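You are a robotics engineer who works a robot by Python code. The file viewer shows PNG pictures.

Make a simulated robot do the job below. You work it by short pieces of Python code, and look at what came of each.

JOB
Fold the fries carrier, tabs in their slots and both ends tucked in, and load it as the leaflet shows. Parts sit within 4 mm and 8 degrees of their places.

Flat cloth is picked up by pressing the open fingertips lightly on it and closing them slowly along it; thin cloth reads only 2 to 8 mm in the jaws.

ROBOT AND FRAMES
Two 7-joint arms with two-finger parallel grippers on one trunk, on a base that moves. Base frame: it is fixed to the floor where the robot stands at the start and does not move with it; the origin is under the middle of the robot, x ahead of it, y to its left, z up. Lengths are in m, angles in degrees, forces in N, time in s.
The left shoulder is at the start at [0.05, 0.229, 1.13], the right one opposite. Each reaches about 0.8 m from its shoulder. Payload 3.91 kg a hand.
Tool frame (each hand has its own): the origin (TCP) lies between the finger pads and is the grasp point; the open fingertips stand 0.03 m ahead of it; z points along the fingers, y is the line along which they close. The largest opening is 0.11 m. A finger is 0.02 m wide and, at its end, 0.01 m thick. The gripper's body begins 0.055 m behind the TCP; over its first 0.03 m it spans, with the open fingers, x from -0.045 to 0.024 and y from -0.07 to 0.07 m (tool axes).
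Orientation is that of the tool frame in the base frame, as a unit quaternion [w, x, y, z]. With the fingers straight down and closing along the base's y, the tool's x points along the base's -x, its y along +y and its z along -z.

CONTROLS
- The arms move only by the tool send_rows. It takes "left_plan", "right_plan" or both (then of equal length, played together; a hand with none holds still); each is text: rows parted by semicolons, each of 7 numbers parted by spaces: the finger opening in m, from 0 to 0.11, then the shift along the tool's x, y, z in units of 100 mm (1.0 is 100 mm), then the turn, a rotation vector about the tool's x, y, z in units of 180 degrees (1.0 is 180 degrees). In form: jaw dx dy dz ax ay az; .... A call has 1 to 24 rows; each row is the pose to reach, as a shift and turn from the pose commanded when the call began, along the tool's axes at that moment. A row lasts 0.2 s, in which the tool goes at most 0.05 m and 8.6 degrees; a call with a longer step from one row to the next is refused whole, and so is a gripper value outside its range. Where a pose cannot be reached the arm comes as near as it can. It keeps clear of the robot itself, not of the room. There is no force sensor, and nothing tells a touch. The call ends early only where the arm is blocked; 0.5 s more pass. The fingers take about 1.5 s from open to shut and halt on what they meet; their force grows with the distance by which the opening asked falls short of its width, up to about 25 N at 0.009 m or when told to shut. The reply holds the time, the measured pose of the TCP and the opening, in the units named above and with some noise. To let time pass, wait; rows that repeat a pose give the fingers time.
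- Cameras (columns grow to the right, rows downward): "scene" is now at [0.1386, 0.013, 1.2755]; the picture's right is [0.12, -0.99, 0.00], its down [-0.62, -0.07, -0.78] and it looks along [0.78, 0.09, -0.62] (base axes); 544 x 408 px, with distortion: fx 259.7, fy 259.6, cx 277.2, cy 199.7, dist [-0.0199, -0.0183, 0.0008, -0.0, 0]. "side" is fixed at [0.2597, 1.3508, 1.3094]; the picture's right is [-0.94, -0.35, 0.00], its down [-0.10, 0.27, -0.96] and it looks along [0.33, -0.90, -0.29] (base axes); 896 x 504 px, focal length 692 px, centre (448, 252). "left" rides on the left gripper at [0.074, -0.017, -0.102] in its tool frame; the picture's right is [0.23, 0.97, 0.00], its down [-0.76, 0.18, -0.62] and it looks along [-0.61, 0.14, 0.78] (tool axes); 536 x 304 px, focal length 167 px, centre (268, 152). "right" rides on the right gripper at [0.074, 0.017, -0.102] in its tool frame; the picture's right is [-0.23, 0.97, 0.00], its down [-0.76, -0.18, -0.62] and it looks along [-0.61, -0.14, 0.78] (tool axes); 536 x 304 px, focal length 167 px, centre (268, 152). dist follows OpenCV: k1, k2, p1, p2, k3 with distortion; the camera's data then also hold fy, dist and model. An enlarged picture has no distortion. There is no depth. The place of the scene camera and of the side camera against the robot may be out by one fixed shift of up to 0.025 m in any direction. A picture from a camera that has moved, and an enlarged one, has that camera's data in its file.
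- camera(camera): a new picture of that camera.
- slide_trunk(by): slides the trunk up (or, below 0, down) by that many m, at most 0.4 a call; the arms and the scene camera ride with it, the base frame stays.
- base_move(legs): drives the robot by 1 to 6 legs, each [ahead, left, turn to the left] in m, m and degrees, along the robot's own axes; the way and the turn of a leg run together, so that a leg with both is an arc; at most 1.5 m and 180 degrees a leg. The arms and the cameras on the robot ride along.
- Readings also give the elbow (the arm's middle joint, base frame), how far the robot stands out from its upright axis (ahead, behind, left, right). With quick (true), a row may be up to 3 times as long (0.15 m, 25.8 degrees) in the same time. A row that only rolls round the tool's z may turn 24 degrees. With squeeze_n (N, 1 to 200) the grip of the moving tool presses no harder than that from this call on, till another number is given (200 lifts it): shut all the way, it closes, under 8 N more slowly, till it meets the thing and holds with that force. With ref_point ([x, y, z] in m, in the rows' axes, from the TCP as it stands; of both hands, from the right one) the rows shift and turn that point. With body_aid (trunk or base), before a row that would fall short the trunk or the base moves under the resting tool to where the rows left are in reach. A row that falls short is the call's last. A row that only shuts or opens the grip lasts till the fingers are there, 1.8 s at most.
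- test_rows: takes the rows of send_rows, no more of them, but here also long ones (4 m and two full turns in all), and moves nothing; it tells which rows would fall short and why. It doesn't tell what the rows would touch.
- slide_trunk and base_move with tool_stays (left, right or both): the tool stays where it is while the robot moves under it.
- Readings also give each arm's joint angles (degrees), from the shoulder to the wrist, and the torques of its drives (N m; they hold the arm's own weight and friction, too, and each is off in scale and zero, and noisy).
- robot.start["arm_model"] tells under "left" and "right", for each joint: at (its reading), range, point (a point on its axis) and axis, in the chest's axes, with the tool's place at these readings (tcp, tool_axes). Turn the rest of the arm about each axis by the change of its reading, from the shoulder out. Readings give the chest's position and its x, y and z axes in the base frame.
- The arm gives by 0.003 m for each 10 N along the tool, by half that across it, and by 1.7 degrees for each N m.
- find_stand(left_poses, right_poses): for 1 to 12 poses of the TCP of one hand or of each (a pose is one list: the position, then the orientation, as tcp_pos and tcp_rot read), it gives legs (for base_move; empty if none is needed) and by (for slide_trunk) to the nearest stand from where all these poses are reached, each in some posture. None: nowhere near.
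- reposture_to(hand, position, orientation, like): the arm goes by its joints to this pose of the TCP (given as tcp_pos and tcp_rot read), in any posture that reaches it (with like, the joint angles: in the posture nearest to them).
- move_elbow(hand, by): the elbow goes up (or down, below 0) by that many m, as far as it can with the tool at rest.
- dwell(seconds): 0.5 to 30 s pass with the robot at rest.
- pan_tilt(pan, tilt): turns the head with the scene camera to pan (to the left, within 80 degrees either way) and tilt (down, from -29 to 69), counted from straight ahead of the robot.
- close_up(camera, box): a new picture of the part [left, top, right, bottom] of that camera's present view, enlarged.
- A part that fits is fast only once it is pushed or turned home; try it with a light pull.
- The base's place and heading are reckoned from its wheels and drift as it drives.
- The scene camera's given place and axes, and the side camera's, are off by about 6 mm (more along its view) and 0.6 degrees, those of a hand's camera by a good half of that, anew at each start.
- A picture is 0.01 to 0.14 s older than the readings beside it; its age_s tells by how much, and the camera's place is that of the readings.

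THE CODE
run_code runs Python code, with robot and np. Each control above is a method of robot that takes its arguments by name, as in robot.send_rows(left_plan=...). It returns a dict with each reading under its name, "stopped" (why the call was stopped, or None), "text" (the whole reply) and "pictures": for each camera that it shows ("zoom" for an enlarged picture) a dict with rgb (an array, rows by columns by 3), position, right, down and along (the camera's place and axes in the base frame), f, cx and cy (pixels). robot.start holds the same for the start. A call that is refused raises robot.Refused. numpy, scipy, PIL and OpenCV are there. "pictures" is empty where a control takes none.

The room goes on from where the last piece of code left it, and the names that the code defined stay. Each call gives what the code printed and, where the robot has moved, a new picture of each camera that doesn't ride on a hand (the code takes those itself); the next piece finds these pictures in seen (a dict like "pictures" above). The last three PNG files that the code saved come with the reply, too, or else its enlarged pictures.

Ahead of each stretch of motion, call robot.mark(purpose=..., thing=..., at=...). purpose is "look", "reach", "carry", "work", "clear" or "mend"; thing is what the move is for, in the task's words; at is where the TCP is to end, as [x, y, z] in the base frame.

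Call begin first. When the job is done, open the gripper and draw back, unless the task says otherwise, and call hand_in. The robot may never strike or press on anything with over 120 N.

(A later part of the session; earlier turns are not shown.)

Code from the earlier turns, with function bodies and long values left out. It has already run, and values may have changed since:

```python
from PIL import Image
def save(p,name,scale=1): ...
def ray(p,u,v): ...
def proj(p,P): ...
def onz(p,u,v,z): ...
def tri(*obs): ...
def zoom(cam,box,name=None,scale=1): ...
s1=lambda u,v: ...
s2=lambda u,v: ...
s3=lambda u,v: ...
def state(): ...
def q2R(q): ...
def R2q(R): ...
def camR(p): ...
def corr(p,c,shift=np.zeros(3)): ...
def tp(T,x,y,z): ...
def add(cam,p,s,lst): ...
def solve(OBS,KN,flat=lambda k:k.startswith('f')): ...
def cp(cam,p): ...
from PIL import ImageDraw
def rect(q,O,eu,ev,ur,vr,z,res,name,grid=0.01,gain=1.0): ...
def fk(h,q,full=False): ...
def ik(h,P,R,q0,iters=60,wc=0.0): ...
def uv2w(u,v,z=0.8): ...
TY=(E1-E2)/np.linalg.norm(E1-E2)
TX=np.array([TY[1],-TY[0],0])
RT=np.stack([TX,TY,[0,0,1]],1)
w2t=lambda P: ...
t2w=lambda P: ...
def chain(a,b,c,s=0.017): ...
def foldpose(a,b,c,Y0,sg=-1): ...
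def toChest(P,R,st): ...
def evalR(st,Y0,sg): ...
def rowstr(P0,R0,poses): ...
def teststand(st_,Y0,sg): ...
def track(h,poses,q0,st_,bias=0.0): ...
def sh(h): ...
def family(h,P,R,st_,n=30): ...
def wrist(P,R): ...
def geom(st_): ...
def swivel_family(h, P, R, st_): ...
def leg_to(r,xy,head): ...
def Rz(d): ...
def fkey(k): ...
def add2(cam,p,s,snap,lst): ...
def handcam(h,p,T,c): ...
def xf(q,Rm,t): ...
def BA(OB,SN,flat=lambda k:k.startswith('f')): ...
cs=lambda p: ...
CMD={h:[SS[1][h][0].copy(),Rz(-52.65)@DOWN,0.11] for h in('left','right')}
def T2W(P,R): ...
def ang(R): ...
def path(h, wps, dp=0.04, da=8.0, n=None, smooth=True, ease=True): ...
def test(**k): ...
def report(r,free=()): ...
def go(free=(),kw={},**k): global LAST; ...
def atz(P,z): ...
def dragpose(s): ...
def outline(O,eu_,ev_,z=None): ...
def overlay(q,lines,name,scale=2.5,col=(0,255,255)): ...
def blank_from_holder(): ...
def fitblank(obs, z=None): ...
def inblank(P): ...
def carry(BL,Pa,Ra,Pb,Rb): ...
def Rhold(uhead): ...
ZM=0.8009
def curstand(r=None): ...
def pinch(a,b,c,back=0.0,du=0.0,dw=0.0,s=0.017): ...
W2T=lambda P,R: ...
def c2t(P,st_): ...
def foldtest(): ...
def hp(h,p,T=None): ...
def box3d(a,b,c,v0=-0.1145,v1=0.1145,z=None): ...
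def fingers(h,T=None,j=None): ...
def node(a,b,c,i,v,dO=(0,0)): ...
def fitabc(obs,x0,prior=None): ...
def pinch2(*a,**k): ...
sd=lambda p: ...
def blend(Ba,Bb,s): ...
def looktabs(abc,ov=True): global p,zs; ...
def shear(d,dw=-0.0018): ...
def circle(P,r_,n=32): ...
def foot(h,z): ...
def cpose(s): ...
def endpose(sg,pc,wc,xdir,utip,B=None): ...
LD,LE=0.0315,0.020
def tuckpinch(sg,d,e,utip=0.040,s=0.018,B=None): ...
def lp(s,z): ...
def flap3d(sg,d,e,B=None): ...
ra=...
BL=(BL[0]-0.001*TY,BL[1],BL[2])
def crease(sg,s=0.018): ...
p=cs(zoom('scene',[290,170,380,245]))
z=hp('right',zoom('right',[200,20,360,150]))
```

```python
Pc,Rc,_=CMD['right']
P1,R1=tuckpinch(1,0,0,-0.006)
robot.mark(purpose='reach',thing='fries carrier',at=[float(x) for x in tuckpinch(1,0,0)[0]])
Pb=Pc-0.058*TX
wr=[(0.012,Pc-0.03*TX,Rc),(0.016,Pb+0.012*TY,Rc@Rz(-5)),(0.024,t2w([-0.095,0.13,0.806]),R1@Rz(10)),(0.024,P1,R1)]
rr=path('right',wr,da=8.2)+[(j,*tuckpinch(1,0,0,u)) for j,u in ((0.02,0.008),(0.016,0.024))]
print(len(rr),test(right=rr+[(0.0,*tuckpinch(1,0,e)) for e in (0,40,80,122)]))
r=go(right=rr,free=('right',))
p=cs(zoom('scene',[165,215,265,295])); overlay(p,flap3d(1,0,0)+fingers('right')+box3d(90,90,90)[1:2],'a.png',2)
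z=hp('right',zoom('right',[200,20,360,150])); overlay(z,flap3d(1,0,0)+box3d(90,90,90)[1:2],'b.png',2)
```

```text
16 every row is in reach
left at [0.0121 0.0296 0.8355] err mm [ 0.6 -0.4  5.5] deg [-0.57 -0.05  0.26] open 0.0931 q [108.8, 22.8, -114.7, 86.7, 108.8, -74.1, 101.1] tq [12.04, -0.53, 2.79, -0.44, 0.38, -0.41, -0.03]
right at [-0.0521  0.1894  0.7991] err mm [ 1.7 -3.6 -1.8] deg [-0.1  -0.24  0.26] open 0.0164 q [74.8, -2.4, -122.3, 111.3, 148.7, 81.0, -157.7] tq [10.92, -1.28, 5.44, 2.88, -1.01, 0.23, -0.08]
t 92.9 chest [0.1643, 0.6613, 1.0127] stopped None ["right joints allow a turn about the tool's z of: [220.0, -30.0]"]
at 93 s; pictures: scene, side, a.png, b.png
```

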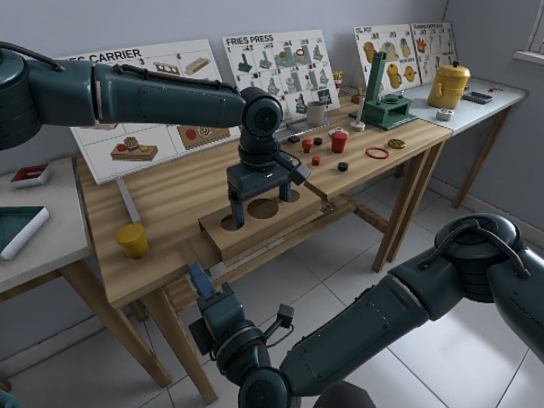

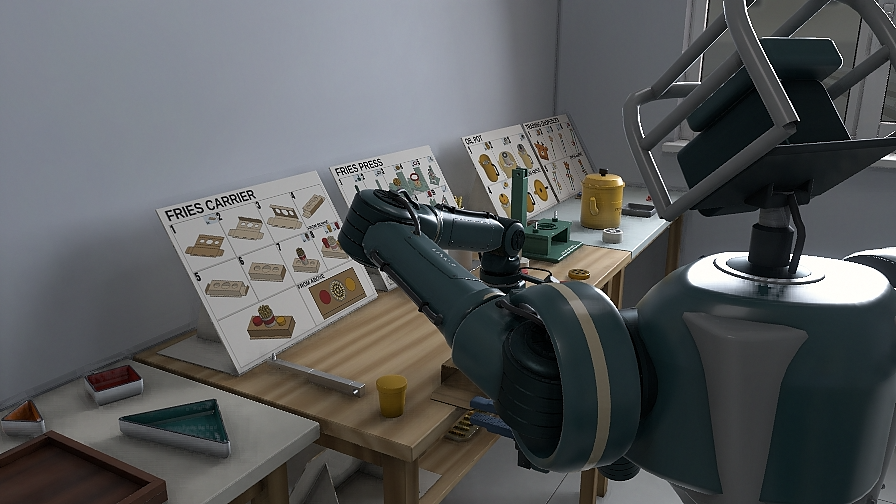

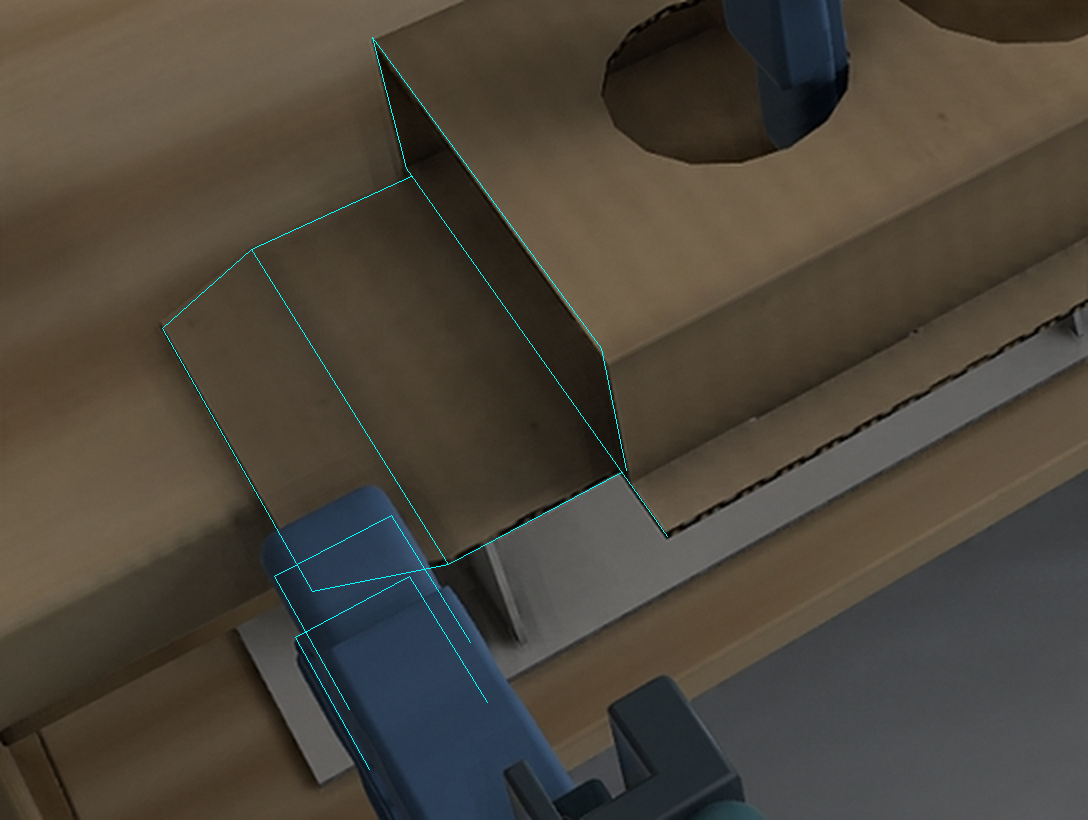

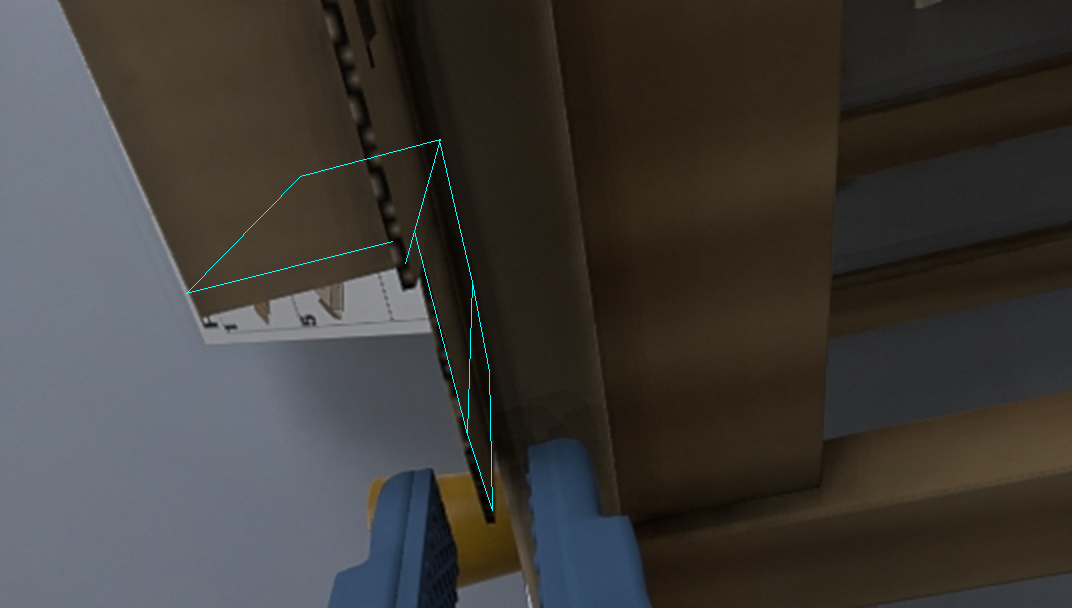

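```python
r=go(right=[(0.013,*tuckpinch(1,0,0,0.034,s=0.0185)),(0.011,*tuckpinch(1,0,0,0.040,s=0.0185))])
z=hp('right',zoom('right',[200,20,360,150])); overlay(z,flap3d(1,0,0)+box3d(90,90,90)[1:2],'b.png',2)
```

```text
left at [0.0107 0.0292 0.8355] err mm [-0.8 -0.8  5.5] deg [-0.57 -0.05  0.26] open 0.0931 q [109.1, 22.8, -114.6, 86.7, 109.0, -74.4, 101.0] tq [12.12, -0.14, 3.25, -0.74, 0.38, -0.29, 0.01]
right at [-0.0365  0.1917  0.8005] err mm [ 1.3 -1.8 -0.4] deg [0.05 0.06 0.2 ] open 0.0112 q [76.4, -3.7, -121.4, 108.9, 150.8, 79.1, -156.4] tq [10.11, -1.63, 5.34, 2.27, -1.12, 0.38, -0.09]
t 94.1 chest [0.164, 0.6608, 1.0088] stopped None ["right joints allow a turn about the tool's z of: [210.0, -30.0]"]
at 94 s; pictures: scene, side, b.png
```

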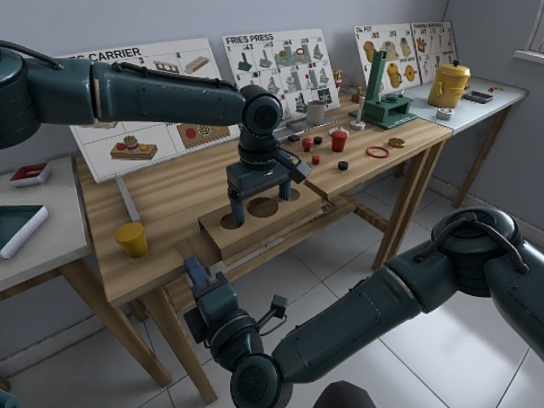

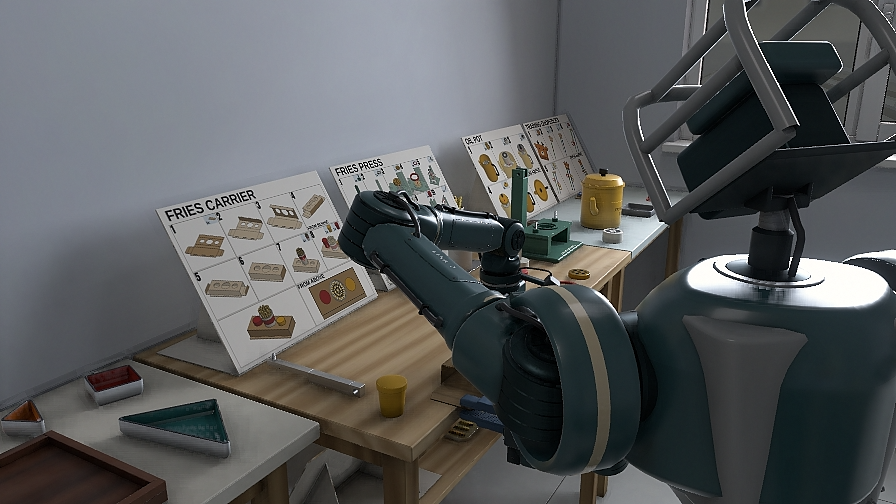

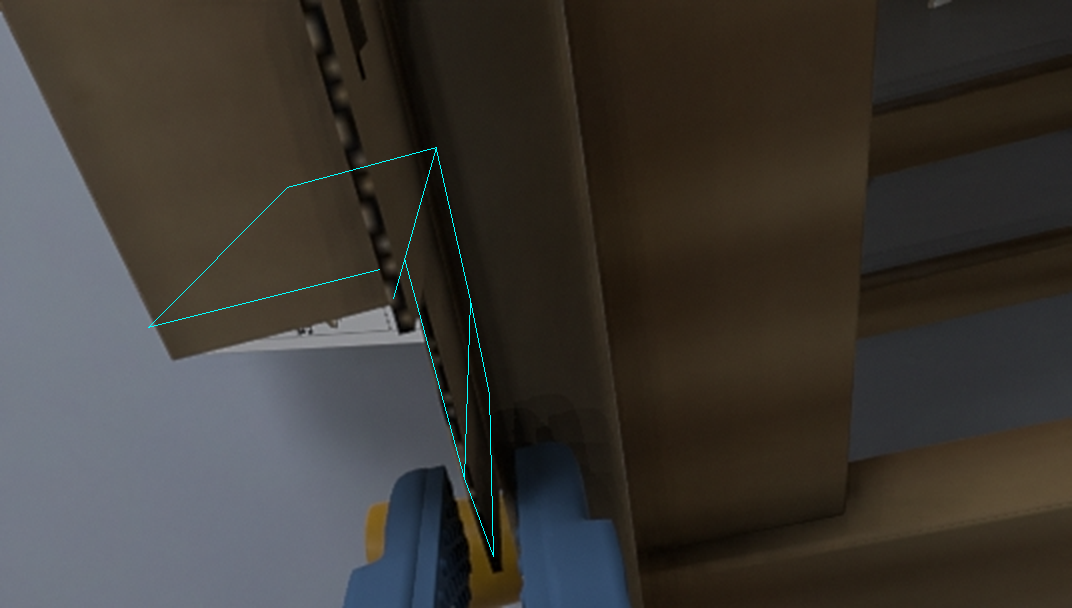

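```python
def onu(q,x,y,u,s):
    o,d=ray(q,x/s,y/s); t=(u-(o-BL[0])@BL[1])/(d@BL[1]); P=o+t*d; return np.array([*inblank(P),(P[2]-ZM)*1000])
print('top corner',onu(z,174,359,0.013,2),'bottom',onu(z,386,305,0.013,2),'strip',onu(z,405,333,0.0,2),'tuck tip',onu(z,498,572,0.0245,2))
p=cs(zoom('scene',[175,235,245,290])); overlay(p,flap3d(1,0,0)+fingers('right',(CMD['right'][0],CMD['right'][1]))+box3d(90,90,90)[1:2],'a.png',2)
print(z['f'],RT.T@(z['position']-CMD['right'][0]))
```

```text
top corner [ 13.     118.7826  32.3203] bottom [ 13.     118.484    3.3532] strip [ -0.     118.3596  -0.1862] tuck tip [ 24.5    169.4792  -0.0794]
391.3 [-0.0977 -0.073  -0.0151]
at 94 s; pictures: a.png
```

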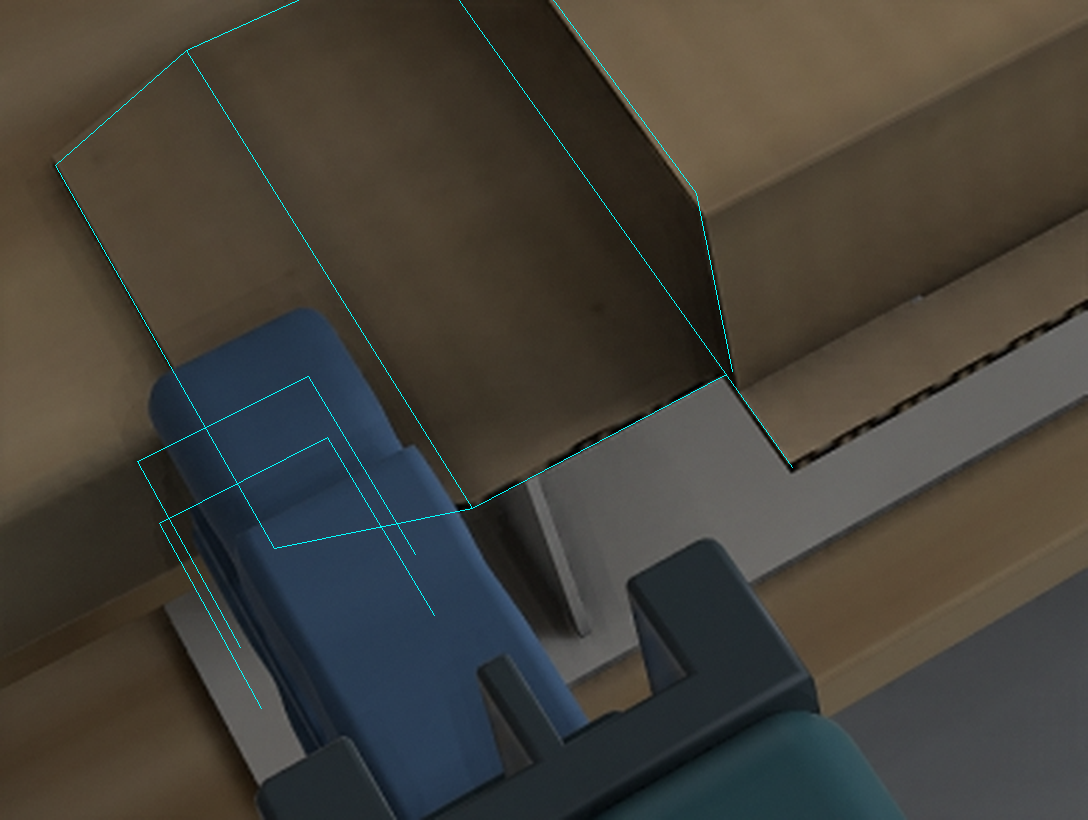

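```python
BLL=(BL[0]+0.0027*TY,BL[1],BL[2])
def crease(sg,s=0.018,B=None):
    tot=(5,13,21.3,29.6,38,46.3,54.6,63,71.3,79.6,88,96.3,104.6,113,119,123,123,118,110,102,95)
    out=[]
    for t in tot:
        d=5*min(t,60)/60; out.append((0.0,*tuckpinch(sg,d,t-d,s=s,B=B)))
    return out+[(0.010,*tuckpinch(sg,3,89,s=s+0.001,B=B))]
robot.mark(purpose='work',thing='fries carrier',at=[float(x) for x in tuckpinch(1,3,90,B=BLL)[0]])
rows=[(0.010,*tuckpinch(1,0,0,B=BLL)),(0.0,*tuckpinch(1,0,0,B=BLL))]+crease(1,B=BLL)
print(len(rows),test(right=rows))
r=go(right=rows)
p=cs(zoom('scene',[165,215,265,295])); overlay(p,flap3d(1,0,90)+box3d(90,90,90)[1:2]+fingers('right',(CMD['right'][0],CMD['right'][1])),'a.png',2)
z=hp('right',zoom('right',[200,20,360,150])); overlay(z,flap3d(1,0,90)+box3d(90,90,90)[1:2],'b.png',2)
```

```text
24 every row is in reach
left at [0.0104 0.0296 0.8354] err mm [-1.1 -0.4  5.4] deg [-0.58  0.07  0.38] open 0.0931 q [109.0, 22.8, -114.7, 86.9, 108.9, -74.2, 101.2] tq [13.01, -0.12, 3.25, -0.4, 0.12, -0.06, -0.06]
right at [-0.0385  0.1743  0.8217] err mm [-0.7 -2.7  0.2] deg [-0.05  0.08  0.02] open 0.0101 q [51.6, 8.5, -96.9, 112.2, 142.1, 61.8, -92.0] tq [9.78, -2.23, 5.17, 4.92, -1.08, -0.2, -0.04]
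t 99.9 chest [0.1646, 0.6609, 1.011] stopped None ["right joints allow a turn about the tool's z of: [120.0, -130.0]"]
at 100 s; pictures: scene, side, a.png, b.png
```

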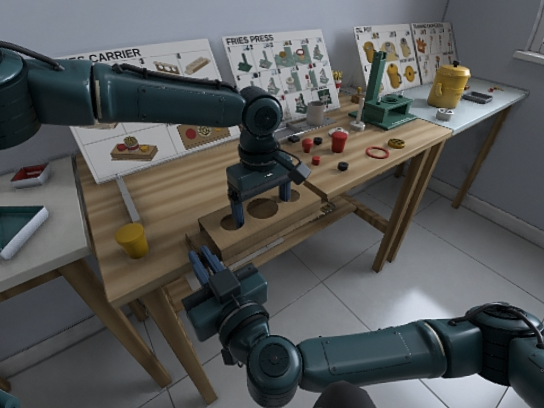

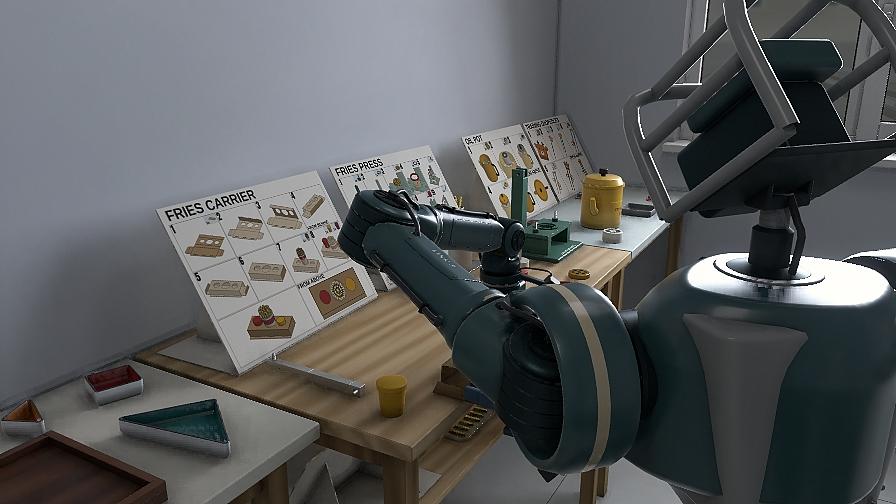

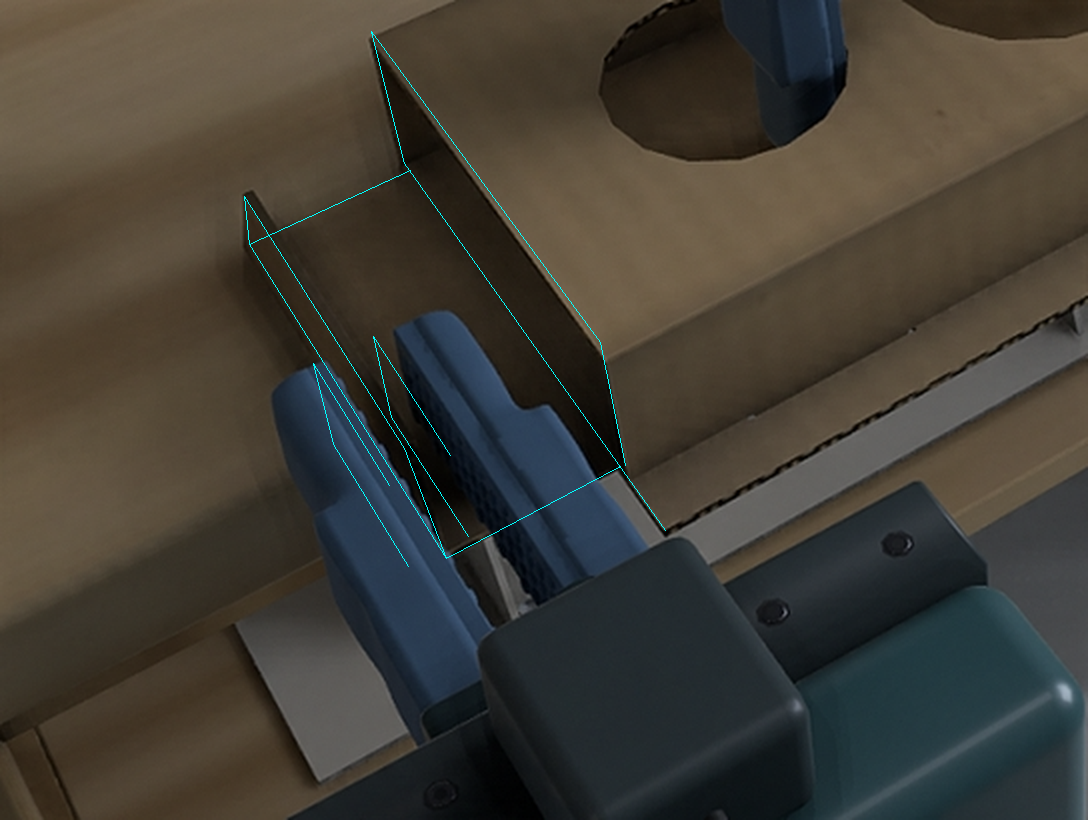

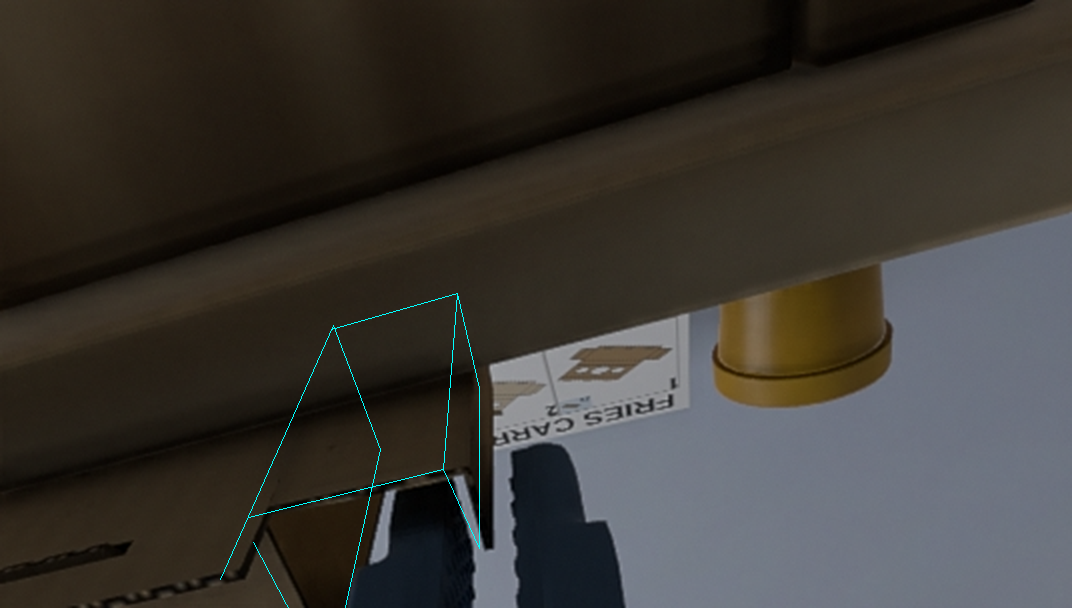

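```python
CMD['right'][0]=CMD['right'][0]-0.0025*TY
def sec(d,e):
    d_,t_=np.radians(d),np.radians(d+e); fd=np.array([-np.cos(d_),np.sin(d_)]); fn=np.array([-np.sin(d_),-np.cos(d_)])
    td=np.array([-np.cos(t_),np.sin(t_)]); tn=np.array([-np.sin(t_),-np.cos(t_)]); E_=31.5*fd
    return fd,fn,td,tn,E_,E_+20*td
TAU=70
def nz(tau=None):
    t=np.radians(tau or TAU); return np.array([np.cos(t),np.sin(t)]),np.array([np.sin(t),-np.cos(t)])
def byK2(d,m,j,off=0.0):
    fd,fn,*_=sec(d,90); return m*fd+(0.8+off)*fn,j
def byK1(d,e,q=10.0,off=0.0):
    fd,fn,td,tn,E_,T_=sec(d,e); n,_=nz(); K1=E_+q*td+0.8*tn; j=(K1@fn-0.8-off)/(n@fn); return K1-j*n,j
def wedge(sg,K2,j,utip=0.041,B=None):
    n,zz=nz(); c_=(K2+n*j/2-10*zz)/1000; return (j/1000,*endpose(sg,c_[0],c_[1],-zz,utip,B))
lift=[byK2(0,26,28,4.5),byK2(4,26,27,1.5),byK2(12,26,26),byK2(22,26,26),byK2(32,26.5,25),byK2(40,27,21)]
duck=[byK1(43,93),byK1(44,100),byK1(45,108),byK1(46,116)]
enter=[byK1(52,116),byK1(58,115),byK1(63,112)]
home=[byK2(63,22,21),byK2(70,22,22),byK2(79,22.5,22),byK2(87,23,22),byK2(90,23,22,-0.8)]
n,zz=nz()
for nm,L_ in (('lift',lift),('duck',duck),('enter',enter),('home',home)):
    for K2,j in L_:
        K1=K2+j*n; print(nm,'K2',K2.round(1),'m',np.linalg.norm(K2).round(1),'j',round(j,1),'K1',K1.round(1),'face gap at top edge',(-(K1[0]+(34.8-K1[1])*n[0]/n[1])).round(1) if K1[1]<34.8 else 'above')
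for de in ((40,92),(43,93),(46,116),(52,116),(58,115),(63,112)): print(de,sec(*de)[5].round(1))
w0=wedge(1,*lift[0],utip=0.004)
Pc,Rc,_=CMD['right']
rr=path('right',[(0.012,Pc-0.034*TX,Rc)],dp=0.02,n=3)
sv=CMD['right']; CMD['right']=[rr[-1][1],rr[-1][2],rr[-1][0]]; rr+=path('right',[w0],da=8.2); CMD['right']=sv
print(len(rr),test(right=rr[::2]+[wedge(1,*x) for x in lift[::2]+duck[::3]+home[::2]]))
```

```text
lift K2 [-26.   -5.3] m 26.5 j 28 K1 [-16.4  21. ] face gap at top edge 11.4
lift K2 [-26.1  -0.5] m 26.1 j 27 K1 [-16.9  24.9] face gap at top edge 13.3
lift K2 [-25.6   4.6] m 26.0 j 26 K1 [-16.7  29.1] face gap at top edge 14.6
lift K2 [-24.4   9. ] m 26.0 j 26 K1 [-15.5  33.4] face gap at top edge 15.0
lift K2 [-22.9  13.4] m 26.5 j 25 K1 [-14.3  36.9] face gap at top edge above
lift K2 [-21.2  16.7] m 27.0 j 21 K1 [-14.   36.5] face gap at top edge above
duck K2 [-20.4  18. ] m 27.2 j 11.8 K1 [-16.4  29. ] face gap at top edge 14.3
duck K2 [-19.1  17.3] m 25.8 j 11.8 K1 [-15.   28.4] face gap at top edge 12.7
duck K2 [-17.7  16.6] m 24.3 j 11.6 K1 [-13.7  27.5] face gap at top edge 11.1
duck K2 [-16.5  15.9] m 22.9 j 11.3 K1 [-12.6  26.5] face gap at top edge 9.6
enter K2 [-13.9  16.4] m 21.5 j 12.0 K1 [-9.8 27.7] face gap at top edge 7.2
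enter K2 [-11.3  16.6] m 20.0 j 12.9 K1 [-6.9 28.7] face gap at top edge 4.7
enter K2 [-9.3 16.4] m 18.8 j 14.2 K1 [-4.4 29.7] face gap at top edge 2.6
home K2 [-10.7  19.2] m 22.0 j 21 K1 [-3.5 39. ] face gap at top edge above
home K2 [-8.3 20.4] m 22.0 j 22 K1 [-0.8 41.1] face gap at top edge above
home K2 [-5.1 21.9] m 22.5 j 22 K1 [ 2.4 42.6] face gap at top edge above
home K2 [-2.  22.9] m 23.0 j 22 K1 [ 5.5 43.6] face gap at top edge above
home K2 [-0. 23.] m 23.0 j 22 K1 [ 7.5 43.7] face gap at top edge above
(40, 92) [-10.7  35.1]
(43, 93) [-8.7 35.4]
(46, 116) [-2.9 28.8]
(52, 116) [ 0.2 29. ]
(58, 115) [ 3.2 29.2]
(63, 112) [ 5.6 29.8]
18 every row is in reach
at 100 s; pictures: scene, side
```

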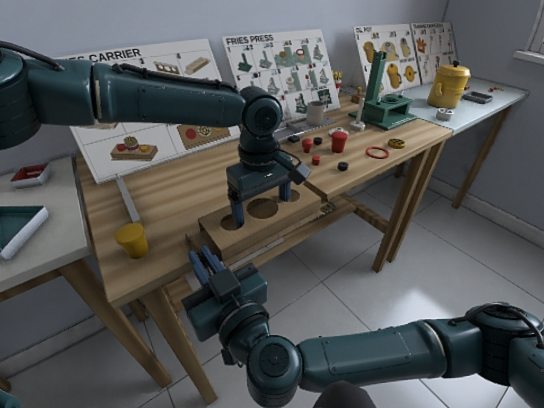

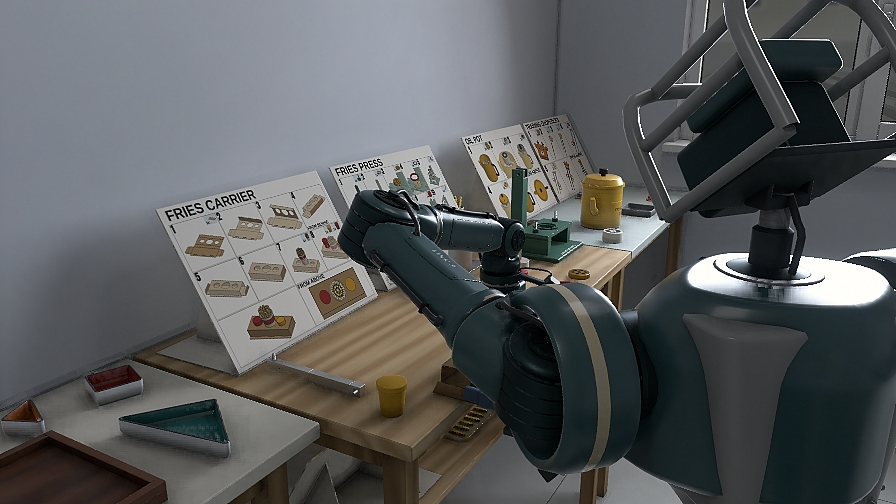

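```python
print(TAU,LD,LE)
print(len(rr))
for j,P,R in rr: print(round(j,3),np.round(w2t(P),4),np.round(RT.T@R[:,2],2),np.round(RT.T@R[:,0],2))
q=zoom('scene',[165,215,265,295],'a.png',1)
q2=robot.camera(camera='right')['pictures']['right']; save(q2,'b.png',2)
q3=robot.camera(camera='scene')['pictures']['scene']; save(q3,'c.png',2)
```

```text
70 0.0315 0.02
18
0.011 [-0.0465  0.1745  0.8215] [1. 0. 0.] [ 0.    0.03 -1.  ]
0.011 [-0.0631  0.1745  0.8215] [1. 0. 0.] [ 0.    0.03 -1.  ]
0.012 [-0.0718  0.1745  0.8215] [1. 0. 0.] [ 0.    0.03 -1.  ]
0.013 [-0.0719  0.1745  0.8212] [ 1.  0. -0.] [ 0.   0.1 -1. ]
0.014 [-0.072   0.1745  0.8205] [ 1.  0. -0.] [-0.    0.23 -0.97]
0.015 [-0.0722  0.1744  0.8199] [ 1.  0. -0.] [-0.    0.36 -0.93]
0.016 [-0.0723  0.1744  0.8192] [ 1.  0. -0.] [-0.    0.48 -0.87]
0.017 [-0.0724  0.1744  0.8185] [ 1.  0. -0.] [ 0.   0.6 -0.8]
0.018 [-0.0726  0.1743  0.8178] [ 1.  0. -0.] [ 0.    0.7  -0.71]
0.019 [-0.0727  0.1743  0.8172] [ 1.  0. -0.] [ 0.    0.79 -0.61]
0.021 [-0.0729  0.1743  0.8165] [ 1.  0. -0.] [ 0.    0.86 -0.5 ]
0.022 [-0.073   0.1743  0.8159] [ 1.  0. -0.] [-0.    0.92 -0.38]
0.023 [-0.0732  0.1742  0.8152] [ 1.  0. -0.] [ 0.    0.97 -0.25]
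0.024 [-0.0733  0.1742  0.8145] [ 1.  0. -0.] [ 0.    0.99 -0.12]
0.025 [-0.0734  0.1742  0.8138] [ 1.  0. -0.] [0.   1.   0.01]
0.026 [-0.0736  0.1741  0.8132] [ 1.  0. -0.] [0.   0.99 0.15]
0.027 [-0.0737  0.1741  0.8125] [ 1.  0. -0.] [0.   0.96 0.28]
0.028 [-0.0738  0.1741  0.8122] [1. 0. 0.] [0.   0.94 0.34]
at 100 s; pictures: a.png, b.png, c.png
```

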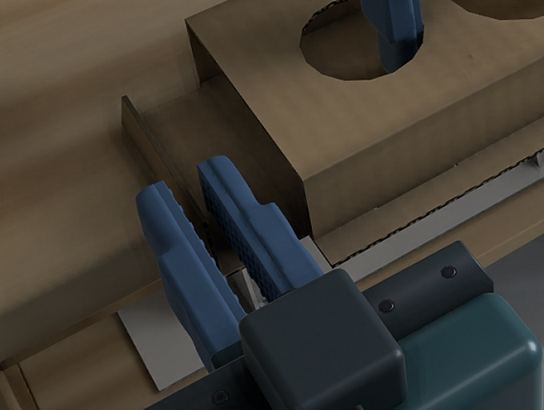

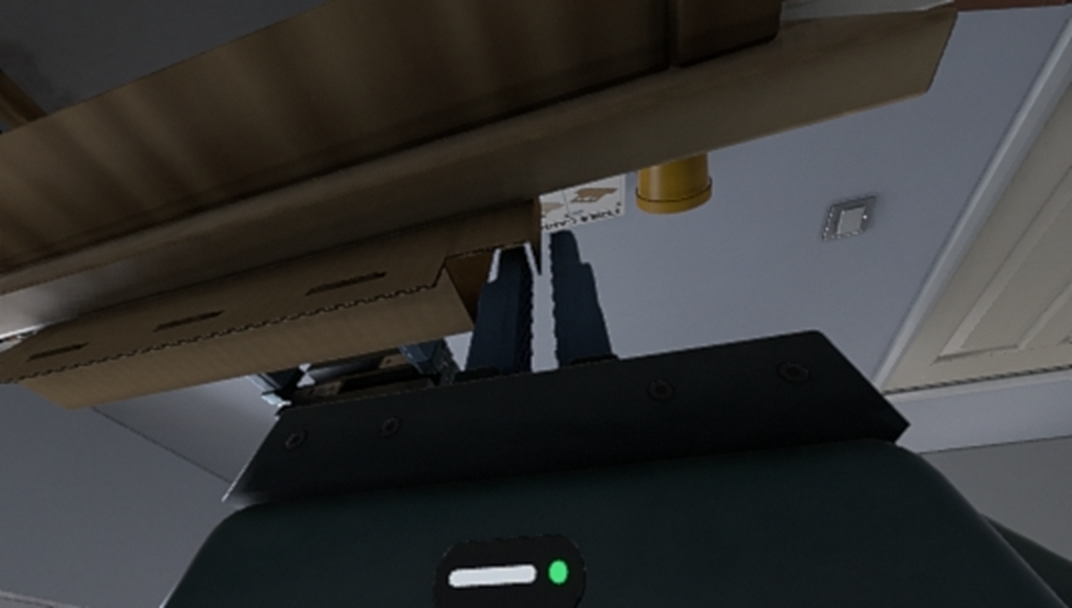

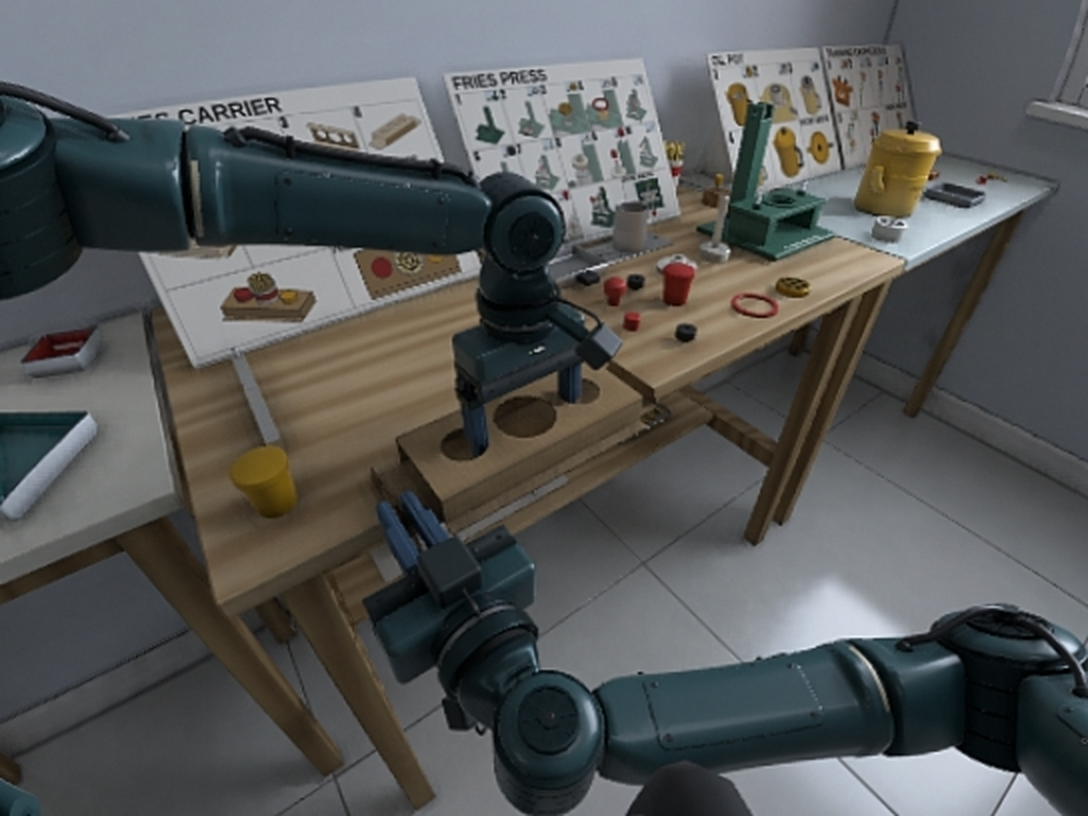

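```python
def drawsec(states,name,S=5):
    W=110*S; H=80*S; cols=4; rows_=int(np.ceil(len(states)/cols))
    im=Image.new('RGB',(W*cols,H*rows_),'white'); d_=ImageDraw.Draw(im)
    for i,(K2,j,de) in enumerate(states):
        ox,oy=(i%cols)*W,(i//cols)*H
        f=lambda p:(ox+(p[0]+70)*S,oy+(58-p[1])*S)
        d_.line([f((0,0)),f((38,0))],fill='brown',width=8); d_.line([f((0,32.3)),f((38,32.3))],fill='brown',width=8)
        n,zz=nz(); K1=K2+n*j
        d_.polygon([f(K2),f(K2-20*zz),f(K2-20*zz-10*n),f(K2-10*n)],outline='blue')
        d_.polygon([f(K1),f(K1-20*zz),f(K1-20*zz+10*n),f(K1+10*n)],outline='blue')
        if de is not None:
            *_,E_,T_=sec(*de); d_.line([f((0,0)),f(E_),f(T_)],fill='orange',width=8)
        d_.text((ox+5,oy+5),f'{i} j={j:.1f} {de}',fill='black')
    im.save(name)
st=[(K,j,de) for (K,j),de in zip(lift,[(0,92),(3,92),(12,92),(22,92),(32,92),(40,92)])]+[(K,j,de) for (K,j),de in zip(duck,[(43,92),(44,100),(45,108),(46,116)])]+[(K,j,de) for (K,j),de in zip(enter,[(52,112),(58,108),(63,104)])]+[(K,j,de) for (K,j),de in zip(home,[(63,110),(70,104),(78,98),(86,92),(90,90)])]
drawsec(st,'a.png',3)
```

```text
at 100 s; pictures: a.png
```

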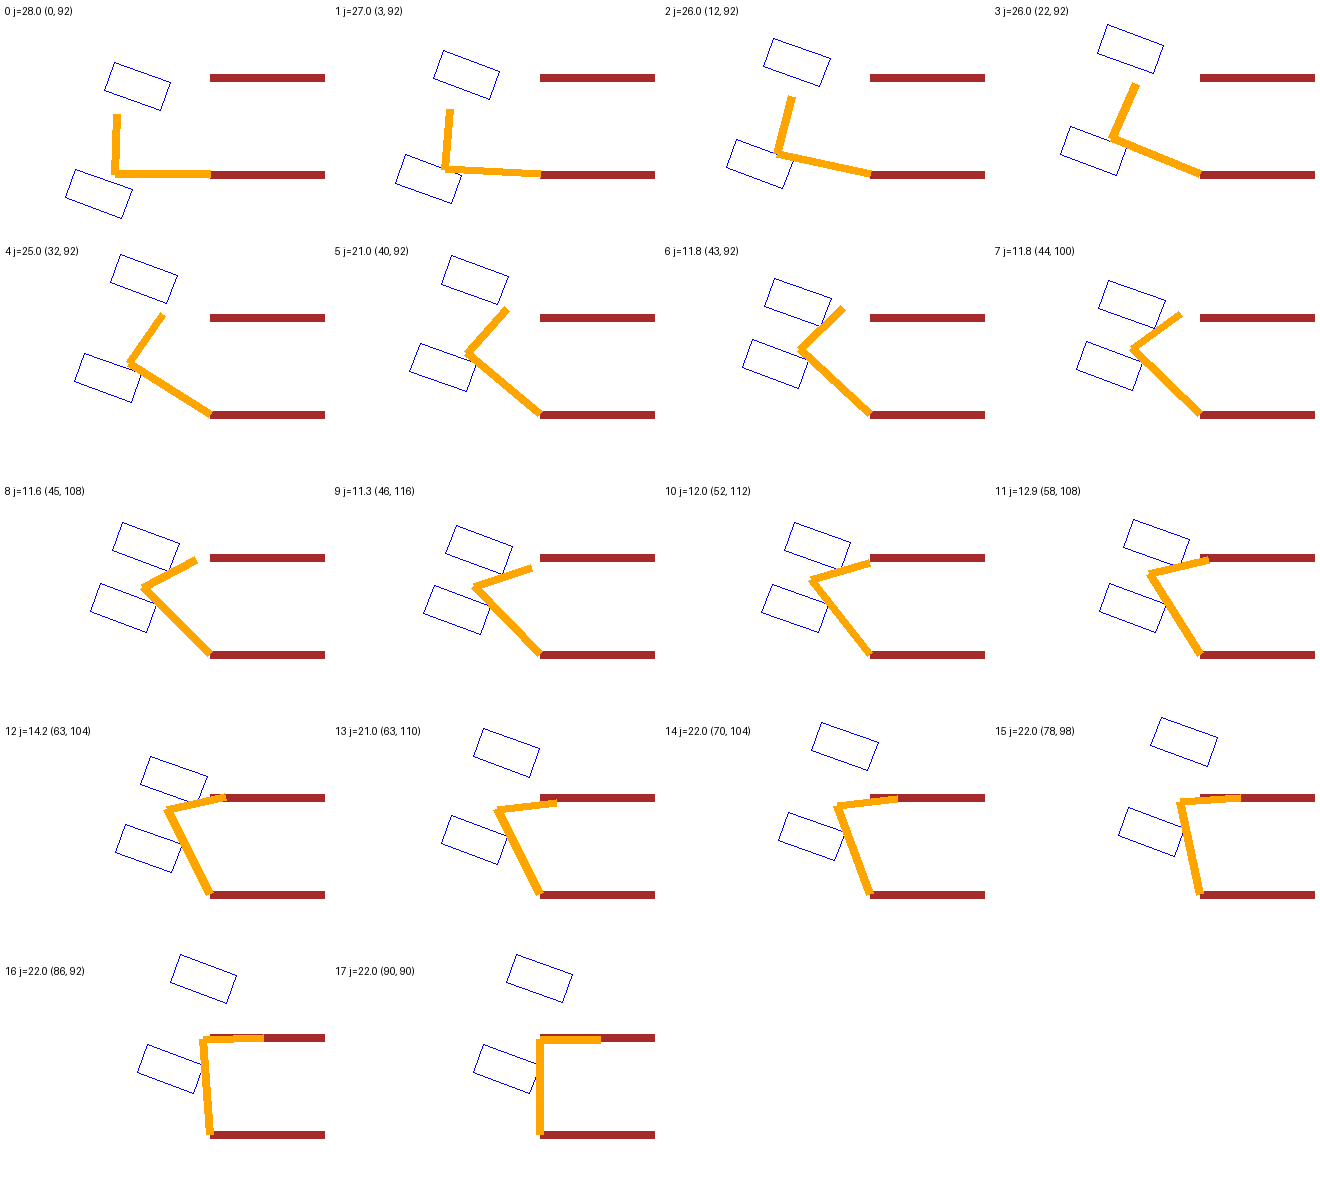

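```python
sg=1
robot.mark(purpose='reach',thing='left end flap of the fries carrier',at=[float(x) for x in wedge(1,*lift[0])[1]])
r=go(right=rr)
q=zoom('scene',[165,215,265,295])
overlay(cs(q),box3d(90,90,90)+flap3d(1,0,92)+fingers('right',(CMD['right'][0],CMD['right'][1]),CMD['right'][2]),'a.png',2)
q2=robot.camera(camera='right')['pictures']['right']; save(q2,'b.png',2)
```

```text
left at [0.0104 0.0296 0.8353] err mm [-1.1 -0.4  5.3] deg [-0.46 -0.04  0.38] open 0.0931 q [108.9, 22.8, -114.7, 86.8, 108.9, -74.2, 101.2] tq [12.82, 0.24, 3.71, -0.24, 0.11, 0.0, 0.07]
right at [-0.0739  0.1761  0.8123] err mm [-0.1  2.   0.1] deg [ 0.29 -0.12  0.04] open 0.0279 q [16.8, 10.3, -72.3, 117.9, 137.8, 41.7, -14.1] tq [5.15, -4.08, 1.63, 7.01, -0.75, -0.52, -0.13]
t 104.4 chest [0.1646, 0.6609, 1.0111] stopped None ["right joints allow a turn about the tool's z of: [20.0, -240.0]"]
at 104 s; pictures: scene, side, a.png, b.png
```

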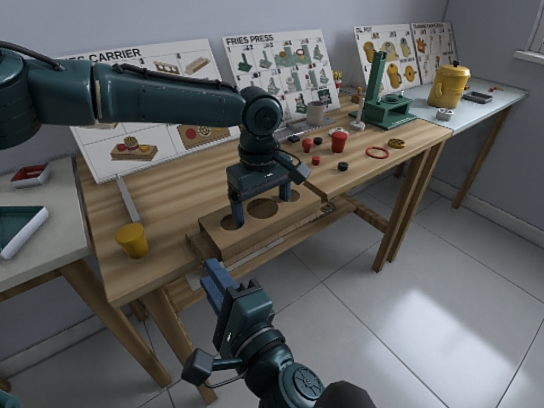

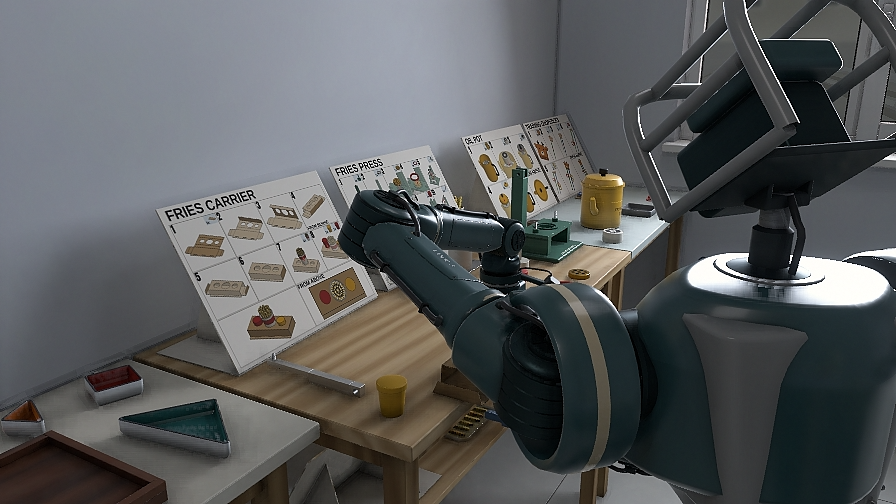

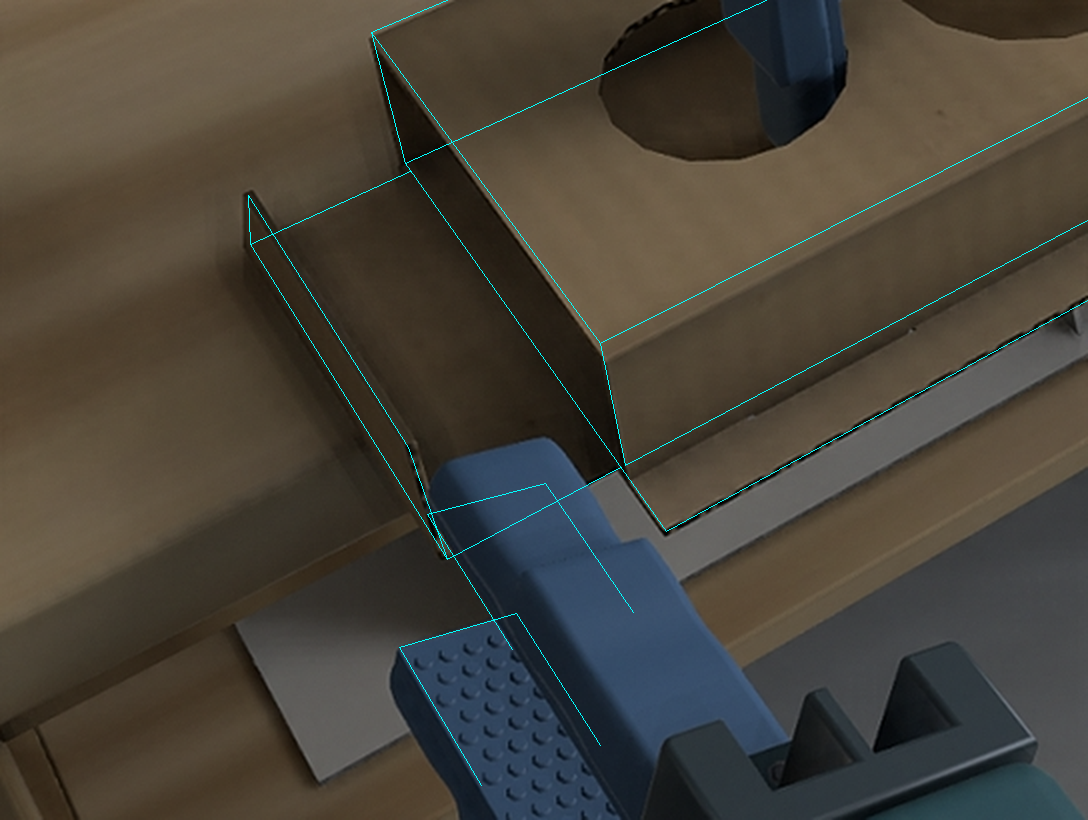

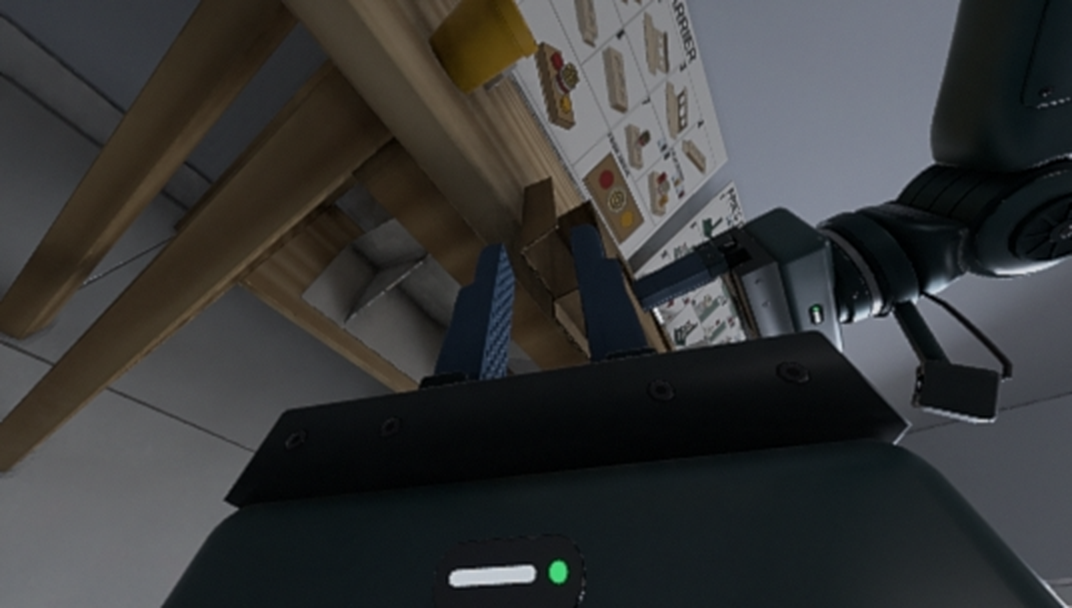

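```python
def look_end(sg,d,e,box=None):
    T=(CMD['right'][0],CMD['right'][1])
    q=zoom('scene',box or ([165,215,265,295] if sg>0 else [290,170,380,245]))
    overlay(cs(q),box3d(90,90,90)+flap3d(sg,d,e)+fingers('right',T,CMD['right'][2]),'a.png',2)
    q2=zoom('right',[215,70,335,170])
    overlay(hp('right',q2),box3d(90,90,90)+flap3d(sg,d,e)+fingers('right',T,CMD['right'][2]),'b.png',2)
    im=Image.fromarray(q2['rgb']); a=np.asarray(im).astype(float); a=255*(a/255)**0.65; Image.fromarray(a.astype('uint8')).resize((im.width*2,im.height*2),Image.LANCZOS).save('c.png')
    return q,q2
q,q2=look_end(1,0,92)
```

```text
at 104 s; pictures: a.png, b.png, c.png
```

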